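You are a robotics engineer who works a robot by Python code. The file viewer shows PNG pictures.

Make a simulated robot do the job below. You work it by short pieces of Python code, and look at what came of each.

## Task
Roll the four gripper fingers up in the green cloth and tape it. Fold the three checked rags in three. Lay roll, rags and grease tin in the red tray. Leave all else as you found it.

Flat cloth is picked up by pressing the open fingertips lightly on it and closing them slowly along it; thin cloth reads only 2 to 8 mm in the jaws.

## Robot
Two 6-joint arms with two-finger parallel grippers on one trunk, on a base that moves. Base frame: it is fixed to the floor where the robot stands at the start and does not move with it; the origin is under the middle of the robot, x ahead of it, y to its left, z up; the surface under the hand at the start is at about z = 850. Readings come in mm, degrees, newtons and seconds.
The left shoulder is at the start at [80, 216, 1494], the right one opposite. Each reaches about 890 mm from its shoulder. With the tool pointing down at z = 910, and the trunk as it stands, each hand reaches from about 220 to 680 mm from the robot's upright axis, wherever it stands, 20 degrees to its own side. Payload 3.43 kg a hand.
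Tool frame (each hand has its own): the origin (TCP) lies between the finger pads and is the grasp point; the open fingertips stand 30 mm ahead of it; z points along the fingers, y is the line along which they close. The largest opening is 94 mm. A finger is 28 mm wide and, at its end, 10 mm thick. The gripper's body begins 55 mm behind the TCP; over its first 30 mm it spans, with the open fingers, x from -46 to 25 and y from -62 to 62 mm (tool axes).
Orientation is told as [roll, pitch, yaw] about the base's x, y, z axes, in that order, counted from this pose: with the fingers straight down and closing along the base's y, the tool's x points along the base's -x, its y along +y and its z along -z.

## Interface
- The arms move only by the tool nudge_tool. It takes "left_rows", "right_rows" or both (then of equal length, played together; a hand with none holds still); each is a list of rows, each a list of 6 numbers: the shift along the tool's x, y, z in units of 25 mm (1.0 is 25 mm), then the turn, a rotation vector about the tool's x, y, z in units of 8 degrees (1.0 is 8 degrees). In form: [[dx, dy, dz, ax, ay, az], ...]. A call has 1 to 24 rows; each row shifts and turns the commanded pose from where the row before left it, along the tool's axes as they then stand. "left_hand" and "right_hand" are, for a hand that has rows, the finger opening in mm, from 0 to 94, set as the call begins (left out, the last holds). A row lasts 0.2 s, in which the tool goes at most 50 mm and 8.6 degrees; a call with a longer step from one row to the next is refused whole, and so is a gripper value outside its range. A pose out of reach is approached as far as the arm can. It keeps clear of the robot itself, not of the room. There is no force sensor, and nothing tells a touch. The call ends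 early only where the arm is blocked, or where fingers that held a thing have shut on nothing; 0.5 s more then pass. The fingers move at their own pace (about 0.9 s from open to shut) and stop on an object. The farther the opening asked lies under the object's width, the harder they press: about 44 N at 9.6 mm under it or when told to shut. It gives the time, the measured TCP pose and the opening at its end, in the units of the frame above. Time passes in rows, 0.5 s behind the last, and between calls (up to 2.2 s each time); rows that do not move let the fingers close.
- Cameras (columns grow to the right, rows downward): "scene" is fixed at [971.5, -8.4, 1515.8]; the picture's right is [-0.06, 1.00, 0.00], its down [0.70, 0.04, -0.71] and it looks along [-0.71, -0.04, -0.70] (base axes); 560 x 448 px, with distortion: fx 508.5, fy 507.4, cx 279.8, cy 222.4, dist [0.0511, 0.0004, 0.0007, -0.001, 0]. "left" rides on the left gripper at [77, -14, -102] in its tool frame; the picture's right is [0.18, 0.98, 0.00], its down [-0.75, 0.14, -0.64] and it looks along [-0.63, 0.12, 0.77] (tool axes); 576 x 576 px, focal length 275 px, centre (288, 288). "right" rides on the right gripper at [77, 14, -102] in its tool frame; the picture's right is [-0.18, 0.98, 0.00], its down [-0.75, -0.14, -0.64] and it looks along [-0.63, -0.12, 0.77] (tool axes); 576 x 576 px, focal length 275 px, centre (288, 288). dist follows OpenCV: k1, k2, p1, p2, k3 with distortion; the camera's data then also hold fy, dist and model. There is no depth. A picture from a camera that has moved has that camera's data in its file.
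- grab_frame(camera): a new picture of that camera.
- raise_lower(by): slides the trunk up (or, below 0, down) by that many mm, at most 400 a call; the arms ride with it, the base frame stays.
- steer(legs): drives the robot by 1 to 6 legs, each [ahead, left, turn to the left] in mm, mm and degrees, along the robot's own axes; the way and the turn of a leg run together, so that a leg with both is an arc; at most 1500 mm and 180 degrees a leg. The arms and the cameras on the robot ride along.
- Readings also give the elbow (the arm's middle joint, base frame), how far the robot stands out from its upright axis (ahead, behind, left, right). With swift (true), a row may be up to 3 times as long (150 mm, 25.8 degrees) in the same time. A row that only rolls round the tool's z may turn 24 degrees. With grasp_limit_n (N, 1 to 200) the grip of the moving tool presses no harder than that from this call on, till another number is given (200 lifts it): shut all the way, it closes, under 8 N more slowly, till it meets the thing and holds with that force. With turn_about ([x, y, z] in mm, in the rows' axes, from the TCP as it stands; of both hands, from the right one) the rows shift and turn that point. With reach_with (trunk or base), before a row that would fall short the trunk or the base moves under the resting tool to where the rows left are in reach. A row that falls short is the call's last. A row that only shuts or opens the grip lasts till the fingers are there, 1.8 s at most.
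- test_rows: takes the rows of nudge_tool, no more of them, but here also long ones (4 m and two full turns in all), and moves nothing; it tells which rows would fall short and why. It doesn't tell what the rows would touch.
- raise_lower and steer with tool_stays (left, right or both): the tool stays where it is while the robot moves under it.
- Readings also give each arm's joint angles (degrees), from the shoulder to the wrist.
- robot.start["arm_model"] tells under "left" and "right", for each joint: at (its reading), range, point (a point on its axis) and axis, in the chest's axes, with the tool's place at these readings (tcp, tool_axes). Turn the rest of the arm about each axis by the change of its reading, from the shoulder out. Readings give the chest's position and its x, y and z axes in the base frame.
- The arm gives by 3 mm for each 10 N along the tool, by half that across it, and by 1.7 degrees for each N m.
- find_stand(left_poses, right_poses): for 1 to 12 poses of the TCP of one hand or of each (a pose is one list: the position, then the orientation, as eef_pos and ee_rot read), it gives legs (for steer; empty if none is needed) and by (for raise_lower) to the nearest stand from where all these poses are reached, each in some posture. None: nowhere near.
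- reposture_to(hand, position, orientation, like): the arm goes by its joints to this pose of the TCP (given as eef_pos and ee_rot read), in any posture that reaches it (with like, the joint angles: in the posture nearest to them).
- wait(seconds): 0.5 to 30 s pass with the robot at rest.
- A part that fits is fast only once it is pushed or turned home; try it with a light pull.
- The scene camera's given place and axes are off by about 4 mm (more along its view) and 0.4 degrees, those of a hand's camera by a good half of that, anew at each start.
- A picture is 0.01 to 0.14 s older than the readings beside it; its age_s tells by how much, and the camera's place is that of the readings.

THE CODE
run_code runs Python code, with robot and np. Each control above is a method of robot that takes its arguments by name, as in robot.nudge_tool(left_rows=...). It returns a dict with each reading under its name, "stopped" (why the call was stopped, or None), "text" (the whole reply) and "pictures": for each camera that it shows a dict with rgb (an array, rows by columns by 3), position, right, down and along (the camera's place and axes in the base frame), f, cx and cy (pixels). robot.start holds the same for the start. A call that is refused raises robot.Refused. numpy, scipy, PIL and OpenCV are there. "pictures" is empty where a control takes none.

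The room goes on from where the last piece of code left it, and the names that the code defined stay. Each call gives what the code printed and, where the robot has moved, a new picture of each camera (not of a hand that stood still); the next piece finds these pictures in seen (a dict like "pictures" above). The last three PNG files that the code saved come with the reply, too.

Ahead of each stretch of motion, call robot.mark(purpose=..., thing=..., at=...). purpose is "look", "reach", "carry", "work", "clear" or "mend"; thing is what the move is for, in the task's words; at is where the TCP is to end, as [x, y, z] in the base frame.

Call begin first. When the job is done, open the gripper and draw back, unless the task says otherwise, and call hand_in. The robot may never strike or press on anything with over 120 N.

Request:
begin()

```text
The code runs in /workdir/runs/start0.
time: 0.0
left_eef_pos: [570.1, 217.8, 1073.3]
left_ee_rot: [0.0, 0.1, 0.0]
left_grip_width: 94.0
left_joint angles: [0.2, 24.8, 0.0, 89.7, 0.0, -114.6, -0.3]
left_elbow: [266.0, 216.0, 1181.0]
right_eef_pos: [517.8, -320.2, 1055.8]
right_ee_rot: [0.0, 0.0, 0.0]
right_grip_width: 94.0
right_joint angles: [13.5, 17.9, 0.0, 97.2, 0.0, -115.0, -13.5]
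right_elbow: [222.0, -250.0, 1160.0]
trunk travel left (down, up): [-825.0, 15.0]
robot x, y, heading: [-2.7, -0.2, 0.1]
stands out: [620.0, 330.0, 300.0, 380.0]
chest position: [0.4, -0.0, 1493.8]
chest axes: [[1.0, 0.0, -0.0003], [0.0, 1.0, 0.0], [0.0003, 0.0, 1.0]]
at 0 s; pictures: scene, right, left
```

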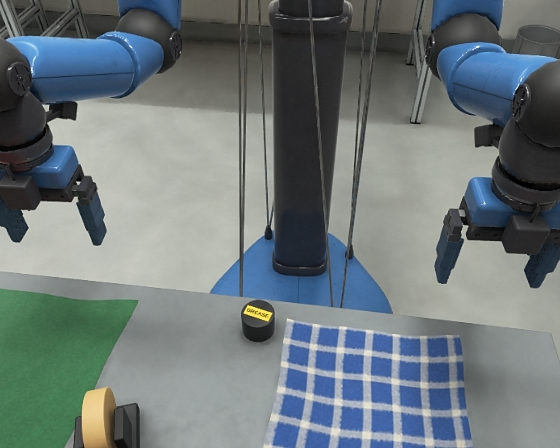

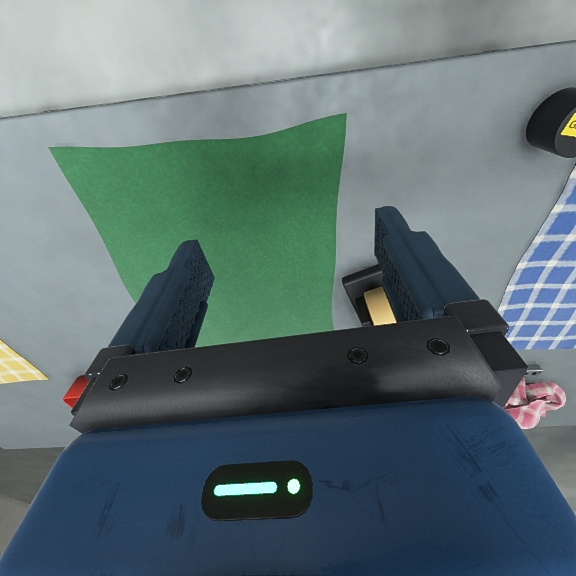

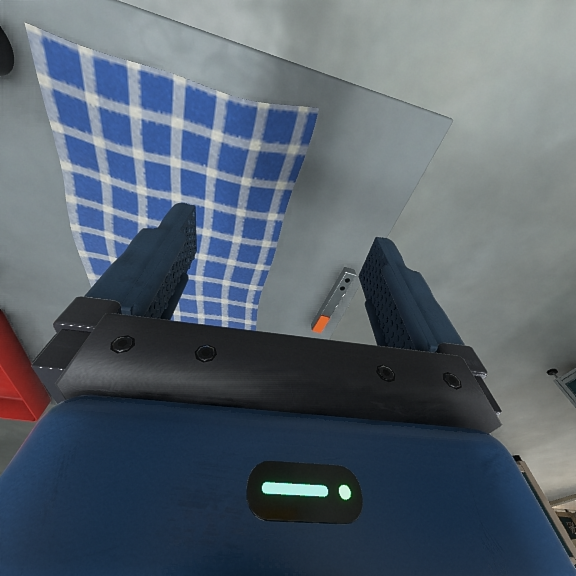

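```python
import numpy as np, cv2, os
from PIL import Image
s=robot.start
print(s.keys())
for k,v in s.items():
    if k not in('pictures','text'): print(k,v)
for c,p in s['pictures'].items():
    print(c,{k:(v if k!='rgb' else v.shape) for k,v in p.items()})
for c,p in s['pictures'].items():
    Image.fromarray(p['rgb']).resize((p['rgb'].shape[1]*2,p['rgb'].shape[0]*2),Image.LANCZOS).save(f'{c}.png')
print(os.getcwd())
```

```text
dict_keys(['stopped', 'text', 'time', 'left_eef_pos', 'left_ee_rot', 'left_grip_width', 'left_joint angles', 'left_elbow', 'right_eef_pos', 'right_ee_rot', 'right_grip_width', 'right_joint angles', 'right_elbow', 'trunk travel left (down, up)', 'robot x, y, heading', 'stands out', 'chest position', 'chest axes', 'pictures', 'arm_model'])
stopped None
time 0.0
left_eef_pos [570.1, 217.8, 1073.3]
left_ee_rot [0.0, 0.1, 0.0]
left_grip_width 94.0
left_joint angles [0.2, 24.8, 0.0, 89.7, 0.0, -114.6, -0.3]
left_elbow [266.0, 216.0, 1181.0]
right_eef_pos [517.8, -320.2, 1055.8]
right_ee_rot [0.0, 0.0, 0.0]
right_grip_width 94.0
right_joint angles [13.5, 17.9, 0.0, 97.2, 0.0, -115.0, -13.5]
right_elbow [222.0, -250.0, 1160.0]
trunk travel left (down, up) [-825.0, 15.0]
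robot x, y, heading [-2.7, -0.2, 0.1]
stands out [620.0, 330.0, 300.0, 380.0]
chest position [0.4, -0.0, 1493.8]
chest axes [[1.0, 0.0, -0.0003], [0.0, 1.0, 0.0], [0.0003, 0.0, 1.0]]
arm_model {'left': {'at': [0.25, 24.82, 0.0, 89.69, -0.03, -114.55, -0.31], 'range': [[-107.0, 107.0], [-66.0, 124.0], [0.0, 0.0], [2.0, 147.0], [-164.0, 164.0], [-115.0, 115.0], [-172.0, 172.0]], 'point': [[79.6, 215.7, 102.1], [79.6, 215.7, 0.2], [125.3, 215.9, -98.5], [265.4, 216.5, -313.2], [373.2, 216.9, -304.7], [569.7, 217.8, -215.1], [569.6, 217.8, -285.1]], 'axis': [[-0.0003, 0.0, 1.0], [0.0043, -1.0, 0.0], [0.0, 0.0, 0.0], [0.0043, -1.0, 0.0], [-0.9098, -0.0039, -0.415], [0.0045, -1.0, -0.0004], [0.0006, -0.0004, 1.0]], 'slides': [False, False, False, False, False, False, False], 'tcp': [569.6, 217.9, -420.1], 'tool_axes': [[-1.0, 0.0008, 0.0006], [0.0008, 1.0, 0.0004], [-0.0006, 0.0004, -1.0]]}, 'right': {'at': [13.45, 17.86, 0.0, 97.16, 0.03, -115.01, -13.45], 'range': [[-107.0, 107.0], [-66.0, 124.0], [0.0, 0.0], [2.0, 147.0], [-164.0, 164.0], [-115.0, 115.0], [-172.0, 172.0]], 'point': [[79.6, -215.6, 102.1], [79.6, -215.6, 0.2], [112.1, -223.4, -103.2], [222.1, -249.7, -333.4], [326.8, -274.7, -323.9], [517.1, -320.3, -232.5], [517.2, -320.2, -302.5]], 'axis': [[0.0003, 0.0, -1.0], [-0.2327, -0.9726, 0.0], [0.0, 0.0, 0.0], [-0.2327, -0.9726, 0.0], [0.8812, -0.2108, 0.4231], [-0.2325, -0.9726, -0.0004], [0.0004, 0.0004, -1.0]], 'slides': [False, False, False, False, False, False, False], 'tcp': [517.2, -320.2, -437.5], 'tool_axes': [[-1.0, -0.0002, -0.0004], [-0.0002, 1.0, 0.0004], [0.0004, 0.0004, -1.0]]}}
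scene {'position': array([ 971.5,   -8.4, 1515.8]), 'right': array([-0.0626,  0.998 ,  0.    ]), 'down': array([ 0.7003,  0.0439, -0.7125]), 'along': array([-0.7111, -0.0446, -0.7017]), 'f': 508.5, 'cx': 279.8, 'cy': 222.4, 'fy': 507.4, 'dist': array([ 0.0511,  0.0004,  0.0007, -0.001 ,  0.    ]), 'model': 'radial', 'age_s': 0.095, 'rgb': (448, 560, 3)}
right {'position': array([ 441.2, -306.2, 1158.4]), 'right': array([0.1851, 0.9827, 0.002 ]), 'down': array([ 0.7539, -0.1433,  0.6411]), 'along': array([ 0.6303, -0.1173, -0.7674]), 'f': 275.0, 'cx': 288.0, 'cy': 288.0, 'age_s': 0.054, 'rgb': (576, 576, 3)}
left {'position': array([ 494.4,  203. , 1176.1]), 'right': array([-0.1823,  0.9833,  0.0026]), 'down': array([0.7549, 0.1382, 0.641 ]), 'along': array([ 0.63  ,  0.1188, -0.7676]), 'f': 275.0, 'cx': 288.0, 'cy': 288.0, 'age_s': 0.042, 'rgb': (576, 576, 3)}
/workdir/runs/start0
at 0 s; pictures: scene.png, right.png, left.png
```

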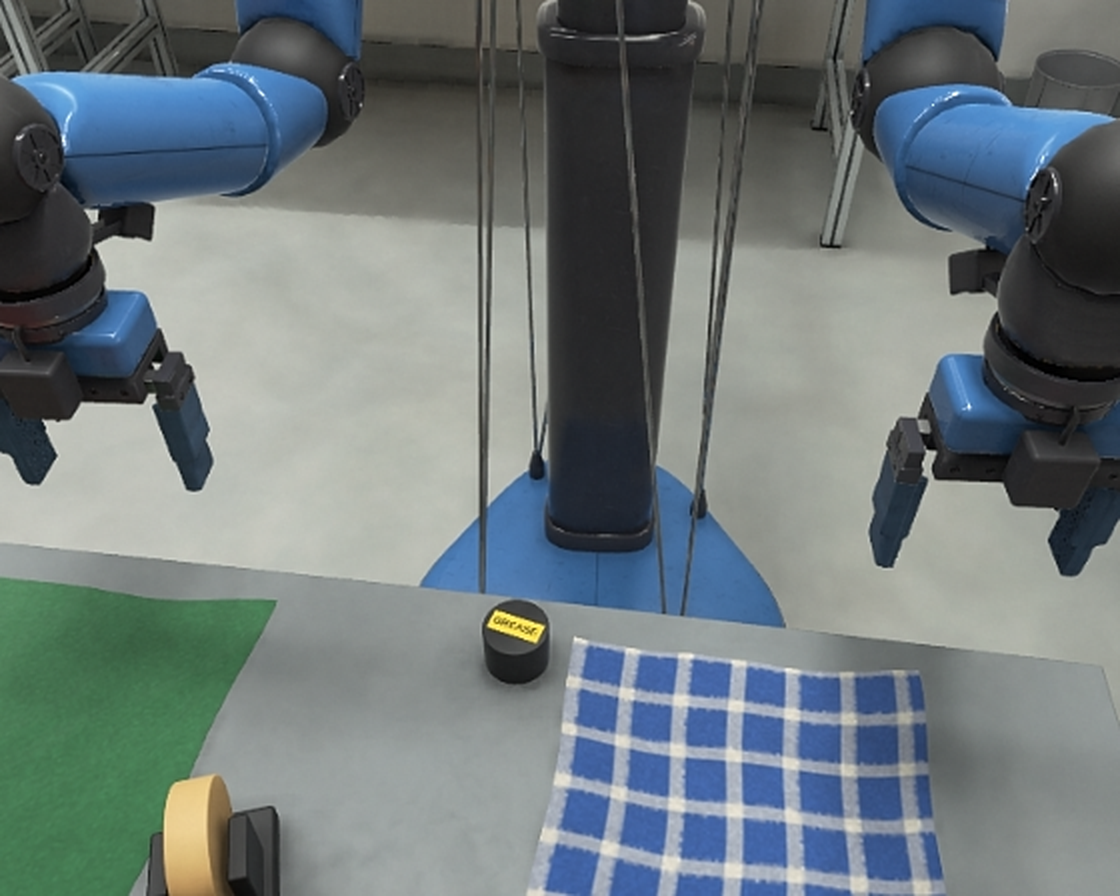

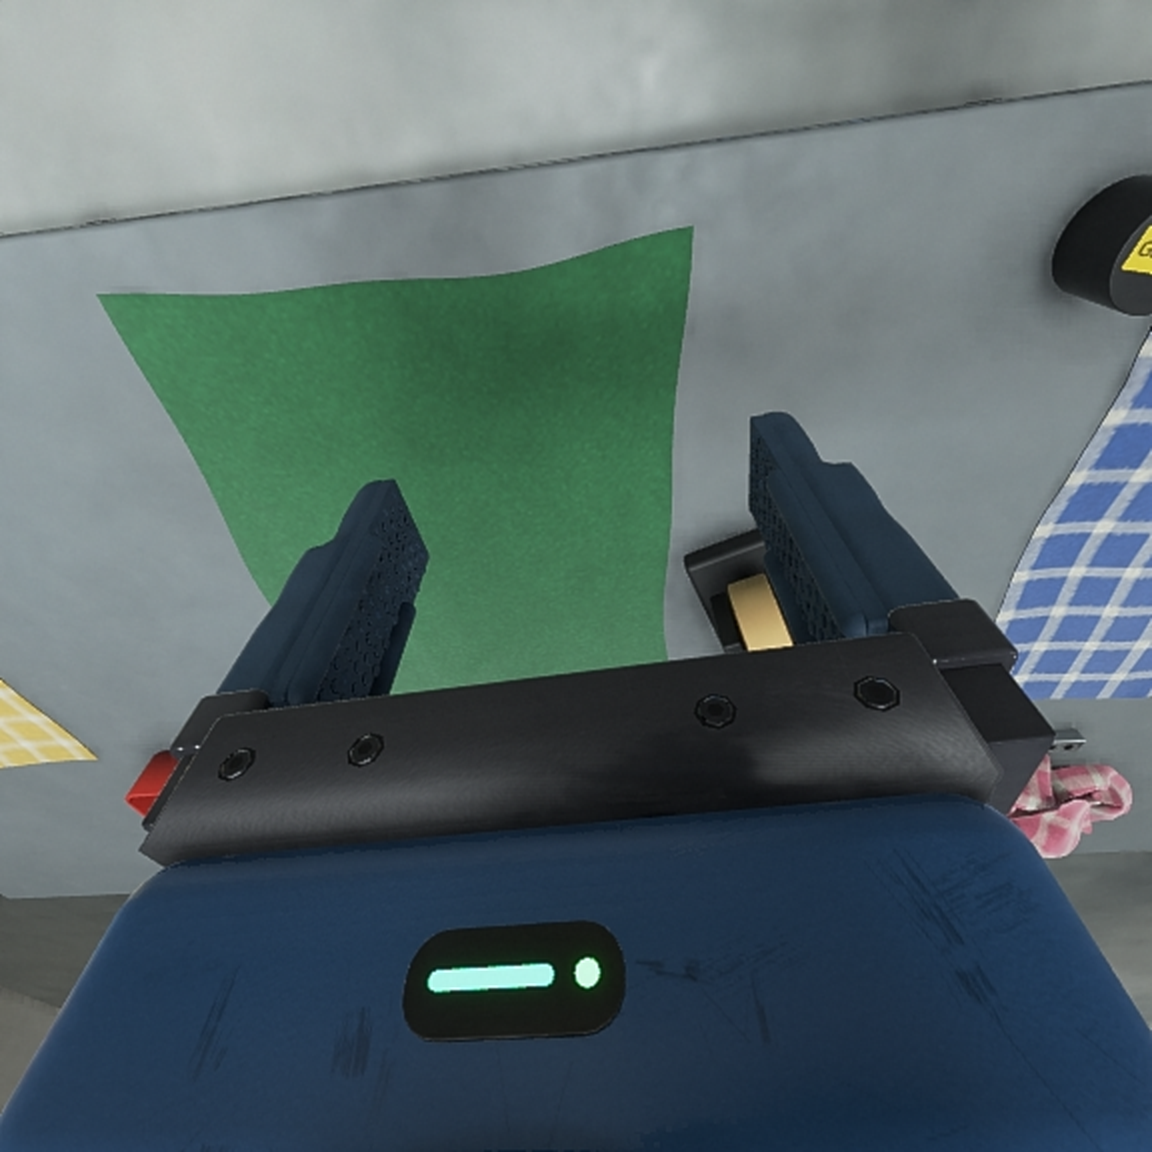

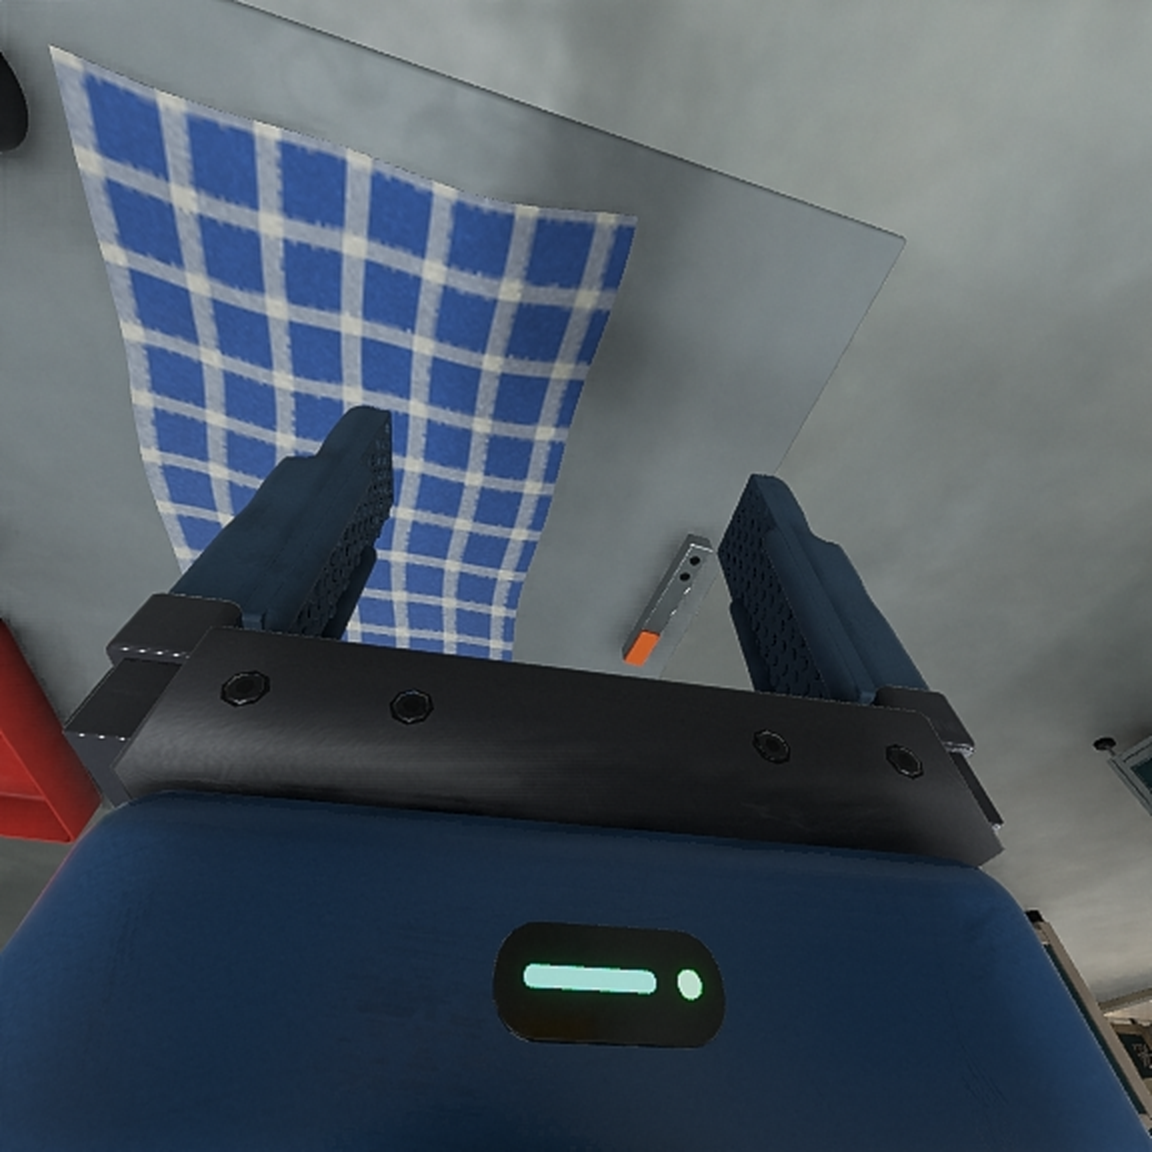

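```python
from scipy.spatial.transform import Rotation as Rot
from PIL import ImageDraw
def proj(p,P):
    P=np.asarray(P,float); d=P-np.asarray(p['position'])
    x=d@np.asarray(p['right']); y=d@np.asarray(p['down']); z=d@np.asarray(p['along'])
    zz=np.where(z>1,z,np.nan); x=x/zz; y=y/zz
    if 'dist' in p:
        k1,k2,p1,p2,k3=p['dist']; r2=x*x+y*y; f=1+k1*r2+k2*r2*r2+k3*r2**3
        x,y=x*f+2*p1*x*y+p2*(r2+2*x*x), y*f+p1*(r2+2*y*y)+2*p2*x*y
    return np.stack([p['cx']+p['f']*x,p['cy']+p.get('fy',p['f'])*y],-1)
def ray(p,u,v):
    x=(u-p['cx'])/p['f']; y=(v-p['cy'])/p.get('fy',p['f'])
    if 'dist' in p:
        K=np.array([[p['f'],0,p['cx']],[0,p['fy'],p['cy']],[0,0,1]])
        x,y=cv2.undistortPoints(np.array([[[u,v]]],float),K,np.array(p['dist']))[0,0]
    d=x*np.asarray(p['right'])+y*np.asarray(p['down'])+np.asarray(p['along'])
    return d/np.linalg.norm(d)
def hit(p,u,v,z=850):
    d=ray(p,u,v); o=np.asarray(p['position']); return o+d*(z-o[2])/d[2]
def tri(obs):
    A=np.zeros((3,3)); b=np.zeros(3)
    for p,u,v in obs:
        d=ray(p,u,v); M=np.eye(3)-np.outer(d,d); A+=M; b+=M@np.asarray(p['position'])
    X=np.linalg.solve(A,b)
    return X,[float(np.linalg.norm(np.cross(X-np.asarray(p['position']),ray(p,u,v)))) for p,u,v in obs]
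def ortho(p,xr=(250,1150),yr=(-1000,600),z=850,sc=1.0,grid=100,name=None):
    # picture: columns = +y to the right, rows = +x downward (like the cameras)
    ys=np.arange(yr[0],yr[1],1/sc); xs=np.arange(xr[0],xr[1],1/sc)
    Y,X=np.meshgrid(ys,xs); uv=proj(p,np.stack([X,Y,np.full_like(X,z)],-1))
    uv=np.nan_to_num(uv,nan=-10).astype(np.float32)
    im=cv2.remap(p['rgb'],uv[...,0],uv[...,1],cv2.INTER_CUBIC)
    im=np.ascontiguousarray(im)
    if grid:
        ov=im.copy()
        for x in range(int(np.ceil(xr[0]/grid)*grid),int(xr[1]),grid):
            r=int((x-xr[0])*sc); cv2.line(ov,(0,r),(im.shape[1],r),(255,255,0),1)
        for y in range(int(np.ceil(yr[0]/grid)*grid),int(yr[1]),grid):
            c=int((y-yr[0])*sc); cv2.line(ov,(c,0),(c,im.shape[0]),(255,255,0),1)
        im=cv2.addWeighted(ov,0.35,im,0.65,0)
        for x in range(int(np.ceil(xr[0]/grid)*grid),int(xr[1]),grid):
            cv2.putText(im,str(x),(2,int((x-xr[0])*sc)-2),0,0.4,(255,255,0),1)
        for y in range(int(np.ceil(yr[0]/grid)*grid),int(yr[1]),grid):
            cv2.putText(im,str(y),(int((y-yr[0])*sc)+2,12),0,0.4,(255,255,0),1)
    if name: Image.fromarray(im).save(name)
    return im
P0=s['pictures']
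for c in P0: ortho(P0[c],xr=(250,1250),yr=(-1100,600),sc=0.8,name=f'o_{c}.png')
```

```text
at 0 s; pictures: o_scene.png, o_right.png, o_left.png
```

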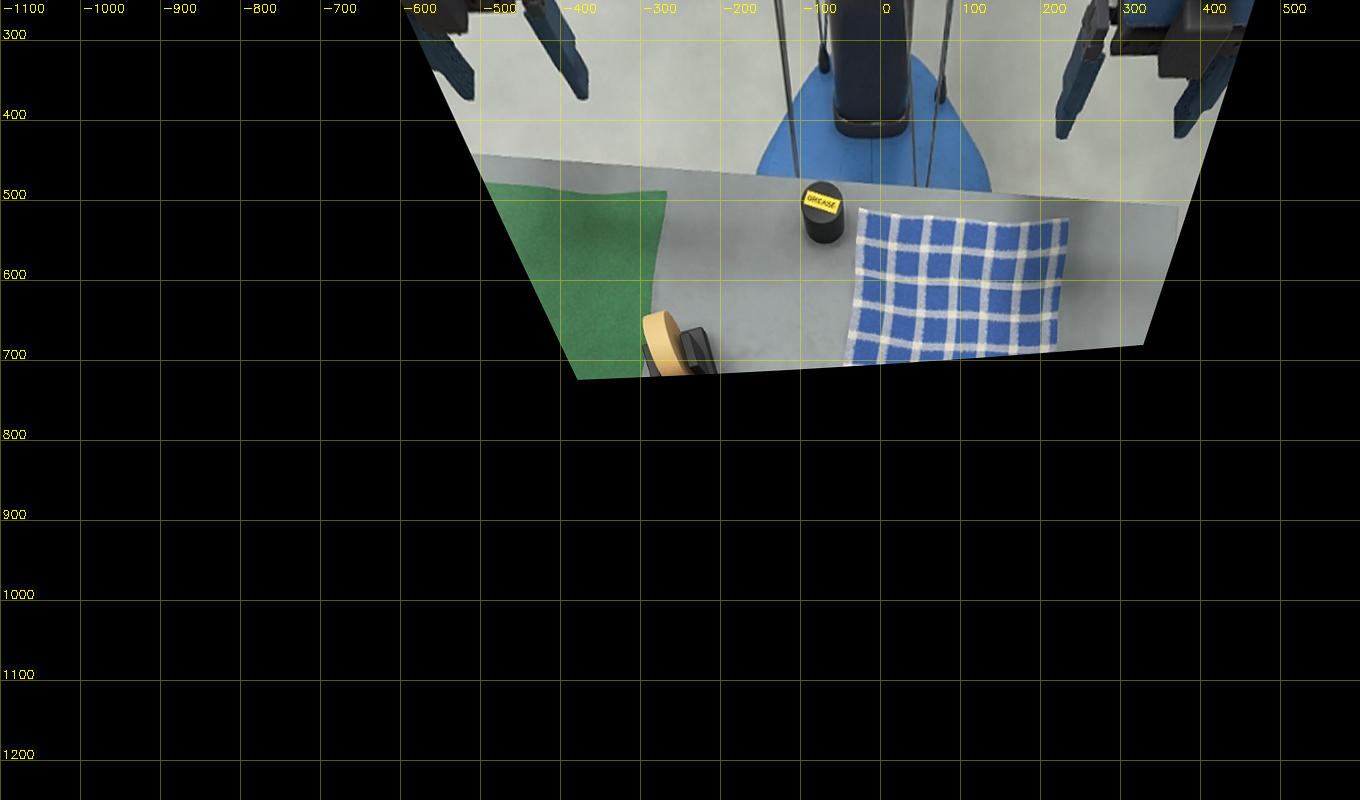

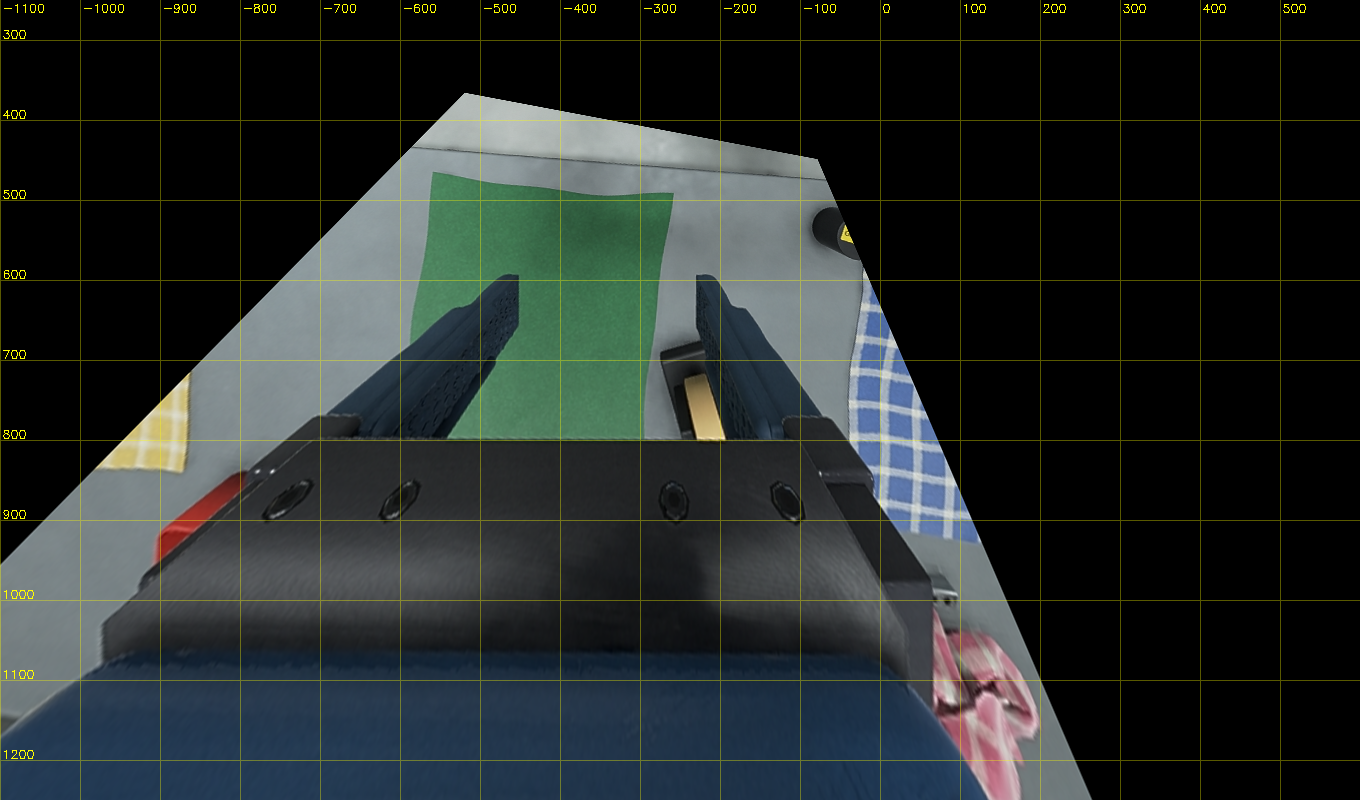

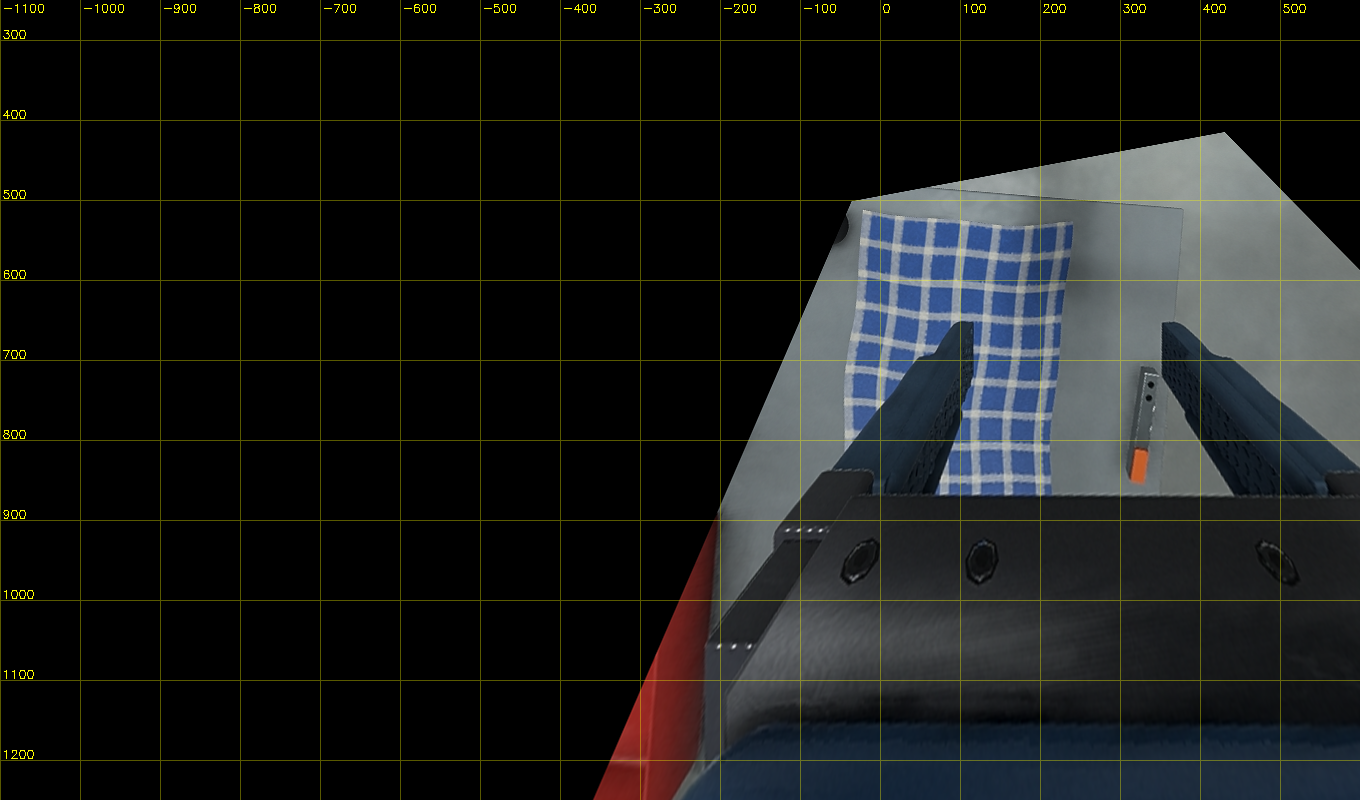

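```python
from scipy.optimize import least_squares
from scipy.spatial.transform import Slerp
R0=np.diag([-1.,1,-1])
def RM(rpy): return Rot.from_euler('xyz',rpy,degrees=True).as_matrix()@R0
def RPY(R): return Rot.from_matrix(R@R0.T).as_euler('xyz',degrees=True)
AM=s['arm_model']
def fk(h,q,allpts=False):
    m=AM[h]; R=np.eye(3); t=np.zeros(3); pts=[]
    for i in range(7):
        a=np.array(m['axis'][i]); p=np.array(m['point'][i]); pts.append(R@p+t)
        if np.linalg.norm(a)<.5: continue
        Ri=Rot.from_rotvec(a/np.linalg.norm(a)*np.radians(q[i]-m['at'][i])).as_matrix()
        t=R@(p-Ri@p)+t; R=R@Ri
    P=R@np.array(m['tcp'])+t; RR=R@np.array(m['tool_axes']).T
    return (P,RR,pts) if allpts else (P,RR)
ST={'r':s}
def chest(r=None):
    r=r or ST['r']; return np.array(r['chest position']),np.array(r['chest axes']).T
def ik(h,P,R,q0=None,ch=None):
    cp,cR=ch or chest(); Pc=cR.T@(np.asarray(P,float)-cp); Rc=cR.T@R
    idx=[0,1,3,4,5,6]; rg=np.array(AM[h]['range'])[idx]
    q0=np.array(q0 if q0 is not None else ST['r'][h+'_joint angles'],float)
    def f(x):
        q=np.zeros(7); q[idx]=x; p,r=fk(h,q)
        return np.r_[p-Pc,200*Rot.from_matrix(r@Rc.T).as_rotvec()]
    so=least_squares(f,np.clip(q0[idx],rg[:,0]+.01,rg[:,1]-.01),bounds=(rg[:,0],rg[:,1]),xtol=1e-4,ftol=1e-4)
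    q=np.zeros(7); q[idx]=so.x
    return q.round(1),round(float(np.linalg.norm(so.fun)),1)
def pose(h,r=None):
    r=r or ST['r']; return np.array(r[h+'_eef_pos'],float),RM(r[h+'_ee_rot'])
CAM={'left':(np.array([77,-14,-102.]),), 'right':(np.array([77,14,-102.]),)}
for h in CAM:
    P,R=pose(h); p=P0[h]
    CAM[h]=dict(position=R.T@(p['position']-P),right=R.T@p['right'],down=R.T@p['down'],along=R.T@p['along'])
    print(h,CAM[h])
def vcam(h,P,R):
    c=CAM[h]; return dict(position=np.asarray(P)+R@c['position'],right=R@c['right'],down=R@c['down'],along=R@c['along'],f=275.,cx=288.,cy=288.)
for h,P,rpy in [('left',[600,130,1380],[0,-32,-15]),('right',[560,-450,1380],[0,-32,-20]),('left',[600,130,1430],[0,-35,-15]),('right',[560,-480,1430],[0,-35,-25])]:
    print(h,P,rpy,ik(h,P,RM(rpy)))
    c=vcam(h,P,RM(rpy)); print([hit(c,u,v).round()[:2] for u,v in[(0,0),(576,0),(0,300),(576,300),(288,200),(288,320)]])
```

```text
left {'position': array([  75.87930446,  -14.8       , -102.66772207]), 'right': array([ 0.18230426,  0.9833    , -0.00228182]), 'down': array([-0.75378009,  0.1382    , -0.64231657]), 'along': array([-0.63133875,  0.1188    ,  0.76649927])}
right {'position': array([  76.6,   14. , -102.6]), 'right': array([-0.1851,  0.9827, -0.002 ]), 'down': array([-0.7539, -0.1433, -0.6411]), 'along': array([-0.6303, -0.1173,  0.7674])}
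left [600, 130, 1380] [0, -32, -15] (array([  -7.5,   37.9,    0. ,  120. ,    5.4, -115. ,   -3.2]), 46.4)
[array([ 717., -440.]), array([773., 495.]), array([ 3267., -3686.]), array([2124., 1553.]), array([1263.,    9.]), array([3225., -197.])]
right [560, -450, 1380] [0, -32, -20] (array([  27.9,   39. ,    0. ,  118.2,    5.7, -115. ,   -3.5]), 43.6)
[array([ 492., -844.]), array([984., -47.]), array([  982., -2449.]), array([5033., 1183.]), array([1170., -728.]), array([ 2879., -1676.])]
left [600, 130, 1430] [0, -35, -15] (array([  -7.1,   42.4,    0. ,  121.1,    6.7, -115. ,   -2.4]), 56.7)
[array([ 774., -516.]), array([831., 521.]), array([ 5027., -6067.]), array([2503., 1843.]), array([1419.,  -21.]), array([4451., -355.])]
right [560, -480, 1430] [0, -35, -25] (array([  30.2,   45.4,    0. ,  115.8,    4.2, -115. ,   -1.8]), 47.8)
[array([ 485., -923.]), array([1110.,  -93.]), array([  908., -2959.]), array([8192., 1489.]), array([1282., -886.]), array([ 3788., -2559.])]
at 0 s; pictures: none, as the robot has not moved
```

```python
for h,P,rpy in [('left',[700,130,1250],[0,-22,-15]),('left',[680,120,1280],[0,-27,-15]),('left',[720,120,1300],[0,-25,-15]),('right',[620,-480,1250],[0,-24,-25]),('right',[640,-500,1290],[0,-26,-25]),('right',[660,-520,1300],[0,-25,-25])]:
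    print(h,P,rpy,ik(h,P,RM(rpy)))
    c=vcam(h,P,RM(rpy)); print(c['position'].round(),[hit(c,u,v).round()[:2].tolist() for u,v in[(0,0),(576,0),(0,280),(576,280),(288,200),(288,320)]])
```

```text
left [700, 130, 1250] [0, -22, -15] (array([  -6.9,   45.1,    0. ,   85. ,    3.2, -108.2,   -6.5]), 0.0)
[ 591.  144. 1317.] [[689.0, -268.0], [740.0, 436.0], [1421.0, -1106.0], [1374.0, 906.0], [1036.0, 72.0], [1757.0, 7.0]]
left [680, 120, 1280] [0, -27, -15] (array([  -8. ,   42.8,    0. ,   94.8,    3.4, -110.7,   -5.1]), 0.0)
[ 566.  135. 1337.] [[714.0, -324.0], [765.0, 434.0], [1713.0, -1536.0], [1525.0, 1015.0], [1118.0, 42.0], [2174.0, -61.0]]
left [720, 120, 1300] [0, -25, -15] (array([  -7.5,   51. ,    0. ,   82.4,    3.3, -108.5,   -5.7]), 0.0)
[ 608.  135. 1361.] [[744.0, -334.0], [798.0, 450.0], [1676.0, -1440.0], [1550.0, 1019.0], [1148.0, 45.0], [2105.0, -46.0]]
right [620, -480, 1250] [0, -24, -25] (array([  26.3,   40.6,    0. ,   93.5,    0.6, -110.1,   -1. ]), 0.0)
[ 525. -420. 1313.] [[467.0, -742.0], [883.0, -170.0], [651.0, -1536.0], [2115.0, 38.0], [937.0, -662.0], [1601.0, -1123.0]]
right [640, -500, 1290] [0, -26, -25] (array([  27.2,   46.9,    0. ,   88.8,    1. , -109.6,   -1.7]), 0.0)
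[ 543. -439. 1349.] [[496.0, -795.0], [952.0, -172.0], [702.0, -1707.0], [2453.0, 98.0], [1020.0, -718.0], [1844.0, -1285.0]]
right [660, -520, 1300] [0, -25, -25] (array([  28.1,   52. ,    0. ,   80.2,    1.4, -107.2,   -2.4]), 0.0)
[ 564. -460. 1361.] [[508.0, -819.0], [971.0, -185.0], [715.0, -1724.0], [2414.0, 67.0], [1035.0, -736.0], [1820.0, -1278.0]]
at 0 s; pictures: none, as the robot has not moved
```

```python
CMD={h:pose(h) for h in('left','right')}
LOG=[]
def rows_from(start,poses):
    P,R=start; out=[]
    for P2,R2 in poses:
        out.append(list(R.T@(np.asarray(P2)-P)/25)+list(Rot.from_matrix(R.T@R2).as_rotvec(degrees=True)/8))
        P,R=np.asarray(P2,float),R2
    return [[float(x) for x in r] for r in out]
def asR(r): 
    r=np.asarray(r,float); return r if r.shape==(3,3) else RM(r)
def nsteps(a,b,v=42,w=8):
    d=np.linalg.norm(np.asarray(b[0])-a[0]); an=np.degrees(Rot.from_matrix(a[1].T@b[1]).magnitude())
    return max(d/v,an/w)
def path(start,wps,v=42,w=8,n=None,smooth=0):
    """wps: list of (P,rot[,v]); poses at even pace along the polyline, corners rounded by smooth"""
    pts=[start]+[(np.asarray(x[0],float),asR(x[1])) for x in wps]
    cost=[max(nsteps(pts[i],pts[i+1],(wps[i][2] if len(wps[i])>2 else v),w),1e-6) for i in range(len(wps))]
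    T=np.r_[0,np.cumsum(cost)]
    n=n or max(1,int(np.ceil(T[-1]-1e-6)))
    sl=Slerp(T,Rot.from_matrix([p[1] for p in pts])); PP=np.array([p[0] for p in pts])
    def at(t): return np.array([np.interp(t,T,PP[:,k]) for k in range(3)])
    out=[]
    for t in np.linspace(0,T[-1],n+1)[1:]:
        t=min(t,T[-1]); hw=min(smooth,t,T[-1]-t)
        P=np.mean([at(t+d) for d in np.linspace(-hw,hw,9)],0) if hw>0 else at(t)
        out.append((P,sl(t).as_matrix()))
    return out
def show(r=None):
    r=r or ST['r']
    for h in('left','right'): print(h,r[h+'_eef_pos'],r[h+'_ee_rot'],'w',r[h+'_grip_width'],'q',r[h+'_joint angles'],'| cmd',CMD[h][0].round(1))
    print('base',r['robot x, y, heading'],'chest',r['chest position'],'t',r['time'],'stopped',r['stopped'])
def play(left=None,right=None,lh=None,rh=None,quiet=False,**kw):
    n=max(len(left or[]),len(right or[]))
    L={'left':left,'right':right}
    for h in L:
        if L[h]: L[h]=list(L[h])+[L[h][-1]]*(n-len(L[h]))
    nch=int(np.ceil(n/24)); cut=np.linspace(0,n,nch+1).round().astype(int)
    for k in range(nch):
        a=dict(kw)
        for h,g in(('left',lh),('right',rh)):
            if L[h]:
                a[h+'_rows']=rows_from(CMD[h],L[h][cut[k]:cut[k+1]])
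                if g is not None and k==0: a[h+'_hand']=g
        r=robot.nudge_tool(**a); ST['r']=r; LOG.append(r)
        for h in L:
            if L[h]: CMD[h]=L[h][cut[k+1]-1]
        if r['stopped']:
            print('STOPPED',r['text'])
            for h in L:
                if L[h]: CMD[h]=pose(h)
            break
    if not quiet: show()
    return r
def go(left=None,right=None,lh=None,rh=None,v=42,w=8,smooth=0.8,quiet=False,**kw):
    n=max(len(path(CMD[h],x,v,w)) for h,x in(('left',left),('right',right)) if x)
    return play(path(CMD['left'],left,v,w,n,smooth) if left else None,path(CMD['right'],right,v,w,n,smooth) if right else None,lh,rh,quiet,**kw)
robot.mark(purpose='look',thing='gripper fingers, rags and red tray on the table',at=[690,120,1280])
r=go(left=[([690,120,1280],[0,-24,-15])],right=[([640,-500,1280],[0,-22,-22])])
print(r['text'])
```

```text
left [585.5, 205.3, 1099.3] [-0.3, -2.7, -1.9] w 94.0 q [-1.0, 27.0, 0.0, 91.0, 0.3, -115.3, -0.7] | cmd [ 690.  120. 1280.]
right [530.6, -337.6, 1075.0] [-0.3, -2.0, -2.0] w 94.0 q [15.2, 20.3, 0.0, 97.2, 0.2, -115.4, -13.1] | cmd [ 640. -500. 1280.]
base [-2.7, -0.3, 0.1] chest [0.6, -0.2, 1493.8] t 0.8 stopped None
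time: 0.8
left_eef_pos: [585.5, 205.3, 1099.3]
left_ee_rot: [-0.3, -2.7, -1.9]
left_grip_width: 94.0
left_joint angles: [-1.0, 27.0, 0.0, 91.0, 0.3, -115.3, -0.7]
left_elbow: [278.0, 212.0, 1188.0]
right_eef_pos: [530.6, -337.6, 1075.0]
right_ee_rot: [-0.3, -2.0, -2.0]
right_grip_width: 94.0
right_joint angles: [15.2, 20.3, 0.0, 97.2, 0.2, -115.4, -13.1]
right_elbow: [235.0, -258.0, 1167.0]
right hand out of reach, approached as far as the arm can: row 1 (row 1: joint 5 at its end (1 is at the shoulder); short by 11.0 mm and 1.0 degrees)
left joints allow a turn about the tool's z of: [170.0, -170.0]
right joints allow a turn about the tool's z of: [180.0, -150.0]
trunk travel left (down, up): [-825.0, 15.0]
robot x, y, heading: [-2.7, -0.3, 0.1]
stands out: [630.0, 330.0, 300.0, 400.0]
chest position: [0.6, -0.2, 1493.8]
chest axes: [[1.0, 0.0, -0.0004], [0.0, 1.0, 0.0001], [0.0004, -0.0001, 1.0]]
at 1 s; pictures: scene, right, left
```

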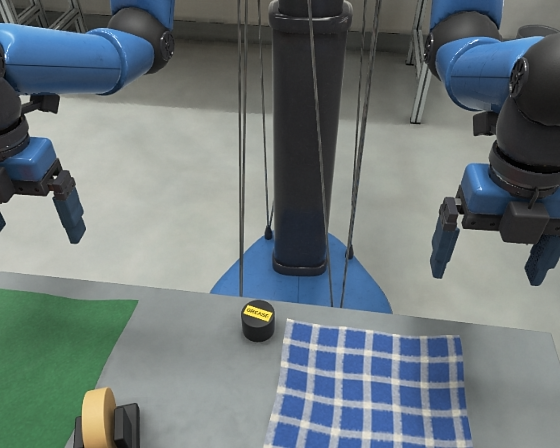

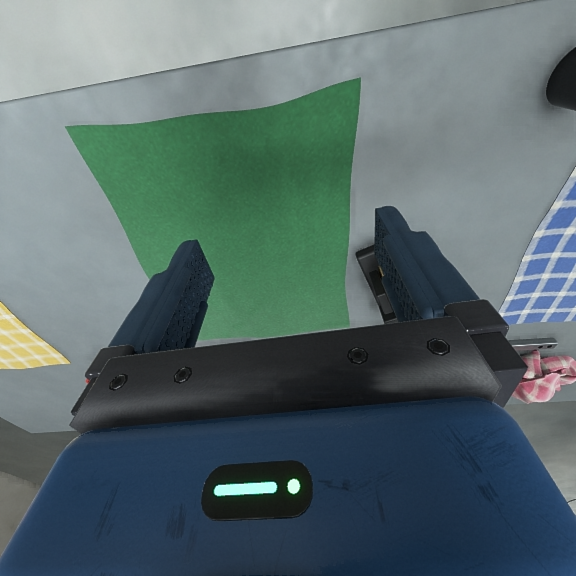

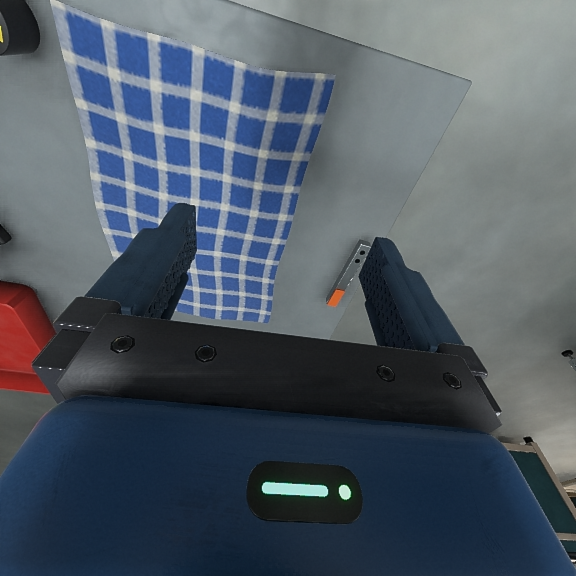

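```python
CMD={h:pose(h) for h in('left','right')}
def check(h,poses,ch=None,verbose=False,q0=None):
    q=q0; worst=0; mm=999; qs=[]
    rg=np.array(AM[h]['range'])
    for i,(P,R) in enumerate(poses):
        q,e=ik(h,P,R,q,ch); qs.append(q)
        m=min(min(q[j]-rg[j,0],rg[j,1]-q[j]) for j in(0,1,3,4,5,6))
        if verbose: print(i,np.round(P),RPY(R).round(),q,e)
        worst=max(worst,e); mm=min(mm,m)
    return worst,round(mm,1),qs[-1]
def play(left=None,right=None,lh=None,rh=None,quiet=False,force=False,**kw):
    n=max(len(left or[]),len(right or[]))
    L={'left':left,'right':right}
    for h in L:
        if L[h]:
            L[h]=list(L[h])+[L[h][-1]]*(n-len(L[h]))
            e,m,q=check(h,L[h])
            if e>1.0 and not force: raise RuntimeError(f'{h} path unreachable err {e} margin {m}')
    nch=int(np.ceil(n/24)); cut=np.linspace(0,n,nch+1).round().astype(int)
    for k in range(nch):
        a=dict(kw)
        for h,g in(('left',lh),('right',rh)):
            if L[h]:
                a[h+'_rows']=rows_from(CMD[h],L[h][cut[k]:cut[k+1]])
                if g is not None and k==0: a[h+'_hand']=g
        r=robot.nudge_tool(**a); ST['r']=r; LOG.append(r)
        for h in L:
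            if L[h]: CMD[h]=L[h][cut[k+1]-1]
        if r['stopped'] or 'out of reach' in r['text'] or 'short by' in r['text']:
            print('STOPPED',r['text'])
            for h in L:
                if L[h]: CMD[h]=pose(h)
            raise RuntimeError('stopped')
    if not quiet: show()
    return r
wl=[([625,185,1135],[0,-11,-5]),([690,120,1280],[0,-24,-15])]
wr=[([565,-370,1110],[0,-10,-6]),([640,-500,1280],[0,-22,-22])]
pl=path(CMD['left'],wl,n=7,smooth=.8); pr=path(CMD['right'],wr,n=7,smooth=.8)
print(check('left',pl,verbose=True),check('right',pr,verbose=True))
t=robot.test_rows(left_rows=rows_from(CMD['left'],pl),right_rows=rows_from(CMD['right'],pr)); print(t)
```

```text
0 [ 608.  194. 1120.] [-0. -7. -4.] [  -2.2   29.1    0.    91.2    0.4 -112.8   -1.3] 0.0
1 [ 626.  182. 1143.] [ -0. -12.  -5.] [  -3.4   31.1    0.    91.7    0.5 -111.2   -1.9] 0.0
2 [ 641.  169. 1170.] [ -0. -14.  -7.] [  -4.4   33.9    0.    91.8    1.  -111.5   -2.5] 0.0
3 [ 653.  157. 1197.] [ -0. -17.  -9.] [  -5.3   36.6    0.    91.9    1.5 -112.    -3.2] 0.0
4 [ 665.  145. 1225.] [ -0. -19. -11.] [  -6.2   39.5    0.    91.6    2.  -112.1   -3.8] 0.0
5 [ 678.  132. 1252.] [ -0. -22. -13.] [  -7.1   42.5    0.    90.9    2.5 -112.    -4.6] 0.0
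6 [ 690.  120. 1280.] [  0. -24. -15.] [  -7.9   45.7    0.    89.8    3.1 -111.5   -5.3] 0.0
0 [ 554. -360. 1100.] [-0. -8. -5.] [  17.6   23.     0.    97.2    1.7 -112.8  -12.1] 0.0
1 [ 572. -383. 1127.] [ -0. -11.  -8.] [  19.6   26.4    0.    96.7    2.3 -112.1  -11. ] 0.0
2 [ 586. -406. 1158.] [ -0. -13. -10.] [  21.5   30.4    0.    95.7    2.4 -112.9   -9.9] 0.0
3 [ 600. -430. 1188.] [ -0. -16. -13.] [  23.2   34.6    0.    94.     2.4 -113.2   -8.6] 0.0
4 [ 613. -453. 1219.] [ -0. -18. -16.] [  24.8   38.9    0.    91.7    2.4 -113.1   -7.3] 0.0
5 [ 627. -477. 1249.] [ -0. -20. -19.] [  26.3   43.5    0.    88.8    2.4 -112.5   -5.9] 0.0
6 [ 640. -500. 1280.] [  0. -22. -22.] [  27.6   48.1    0.    85.1    2.3 -111.3   -4.4] 0.0
(0, np.float64(2.2), array([  -7.9,   45.7,    0. ,   89.8,    3.1, -111.5,   -5.3])) (0, np.float64(1.8), array([  27.6,   48.1,    0. ,   85.1,    2.3, -111.3,   -4.4]))
{'stopped': None, 'text': 'every row is in reach', 'every row is in reach': '', 'pictures': {}}
at 1 s; pictures: scene
```

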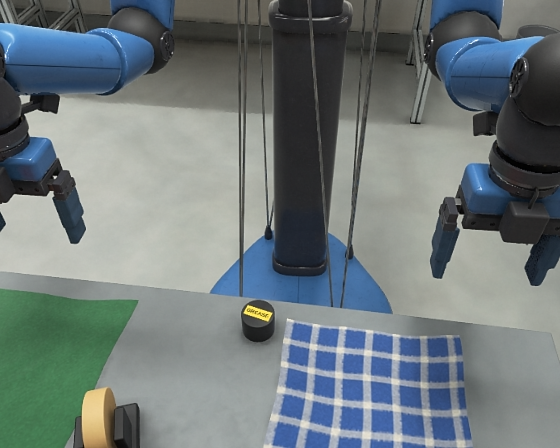

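```python
r=play(pl,pr)
P1=r['pictures']
for c in('left','right'): ortho(P1[c],xr=(400,1400),yr=(-1400,500),sc=0.75,name=f'o_{c}.png')
```

```text
left [688.2, 120.2, 1280.5] [0.2, -24.3, -15.3] w 94.0 q [-8.0, 45.3, 0.0, 90.6, 3.0, -111.7, -5.6] | cmd [ 690.  120. 1280.]
right [638.1, -499.5, 1281.3] [0.1, -22.2, -21.9] w 94.0 q [27.7, 47.9, 0.0, 85.8, 2.5, -111.7, -4.5] | cmd [ 640. -500. 1280.]
base [-2.7, -0.2, 0.1] chest [0.4, 0.1, 1493.8] t 2.8 stopped None
Traceback (most recent call last):
  File "code7", line 4, in <module>
    for c in('left','right'): ortho(P1[c],xr=(400,1400),yr=(-1400,500),sc=0.75,name=f'o_{c}.png')
                                    ~~^^^
KeyError: 'left'
at 3 s; pictures: scene, right, left
```

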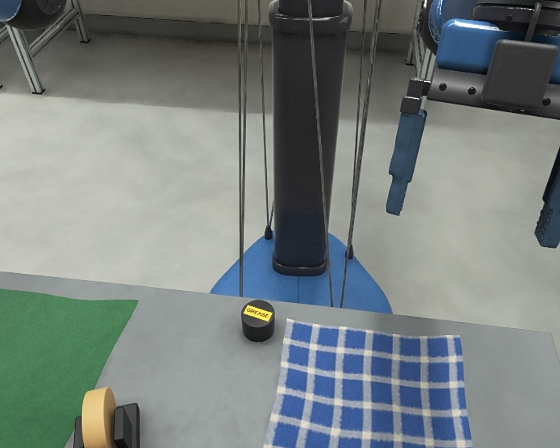

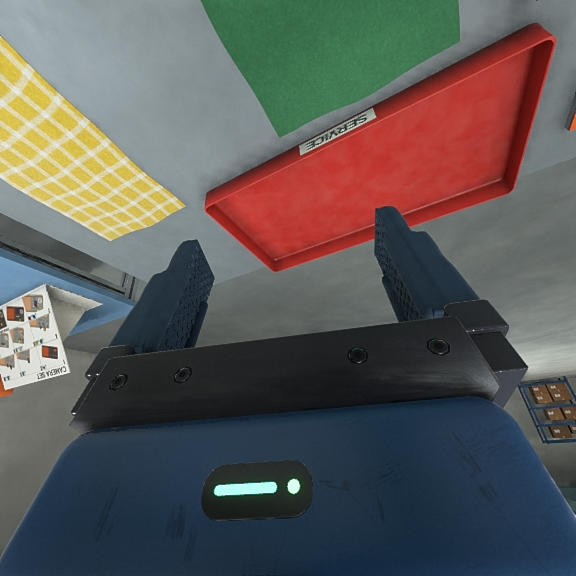

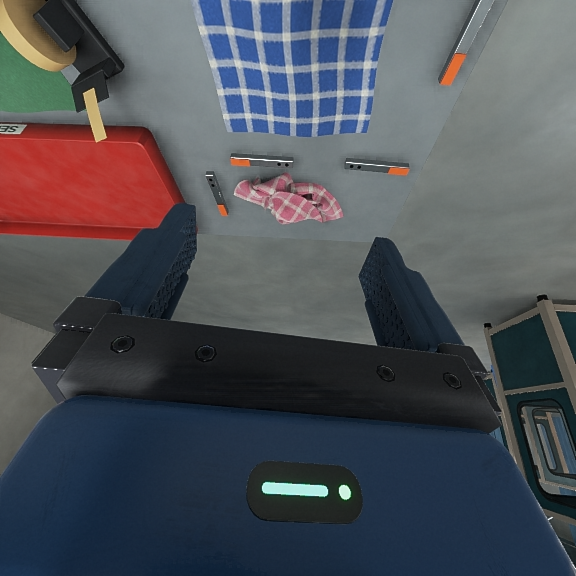

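```python
P1=dict(seen)
ortho(P1['left'],xr=(600,1350),yr=(-500,450),sc=1.3,name='o_left.png')
ortho(P1['right'],xr=(400,1350),yr=(-1400,0),sc=1.0,name='o_right.png')
def crop(p,box,k=4,name='crop.png'):
    im=Image.fromarray(p['rgb']).crop(box); im=im.resize((im.width*k,im.height*k),Image.LANCZOS); im.save(name); return im
crop(P1['left'],(0,0,200,170),6)
```

```text
at 3 s; pictures: o_left.png, o_right.png, crop.png
```

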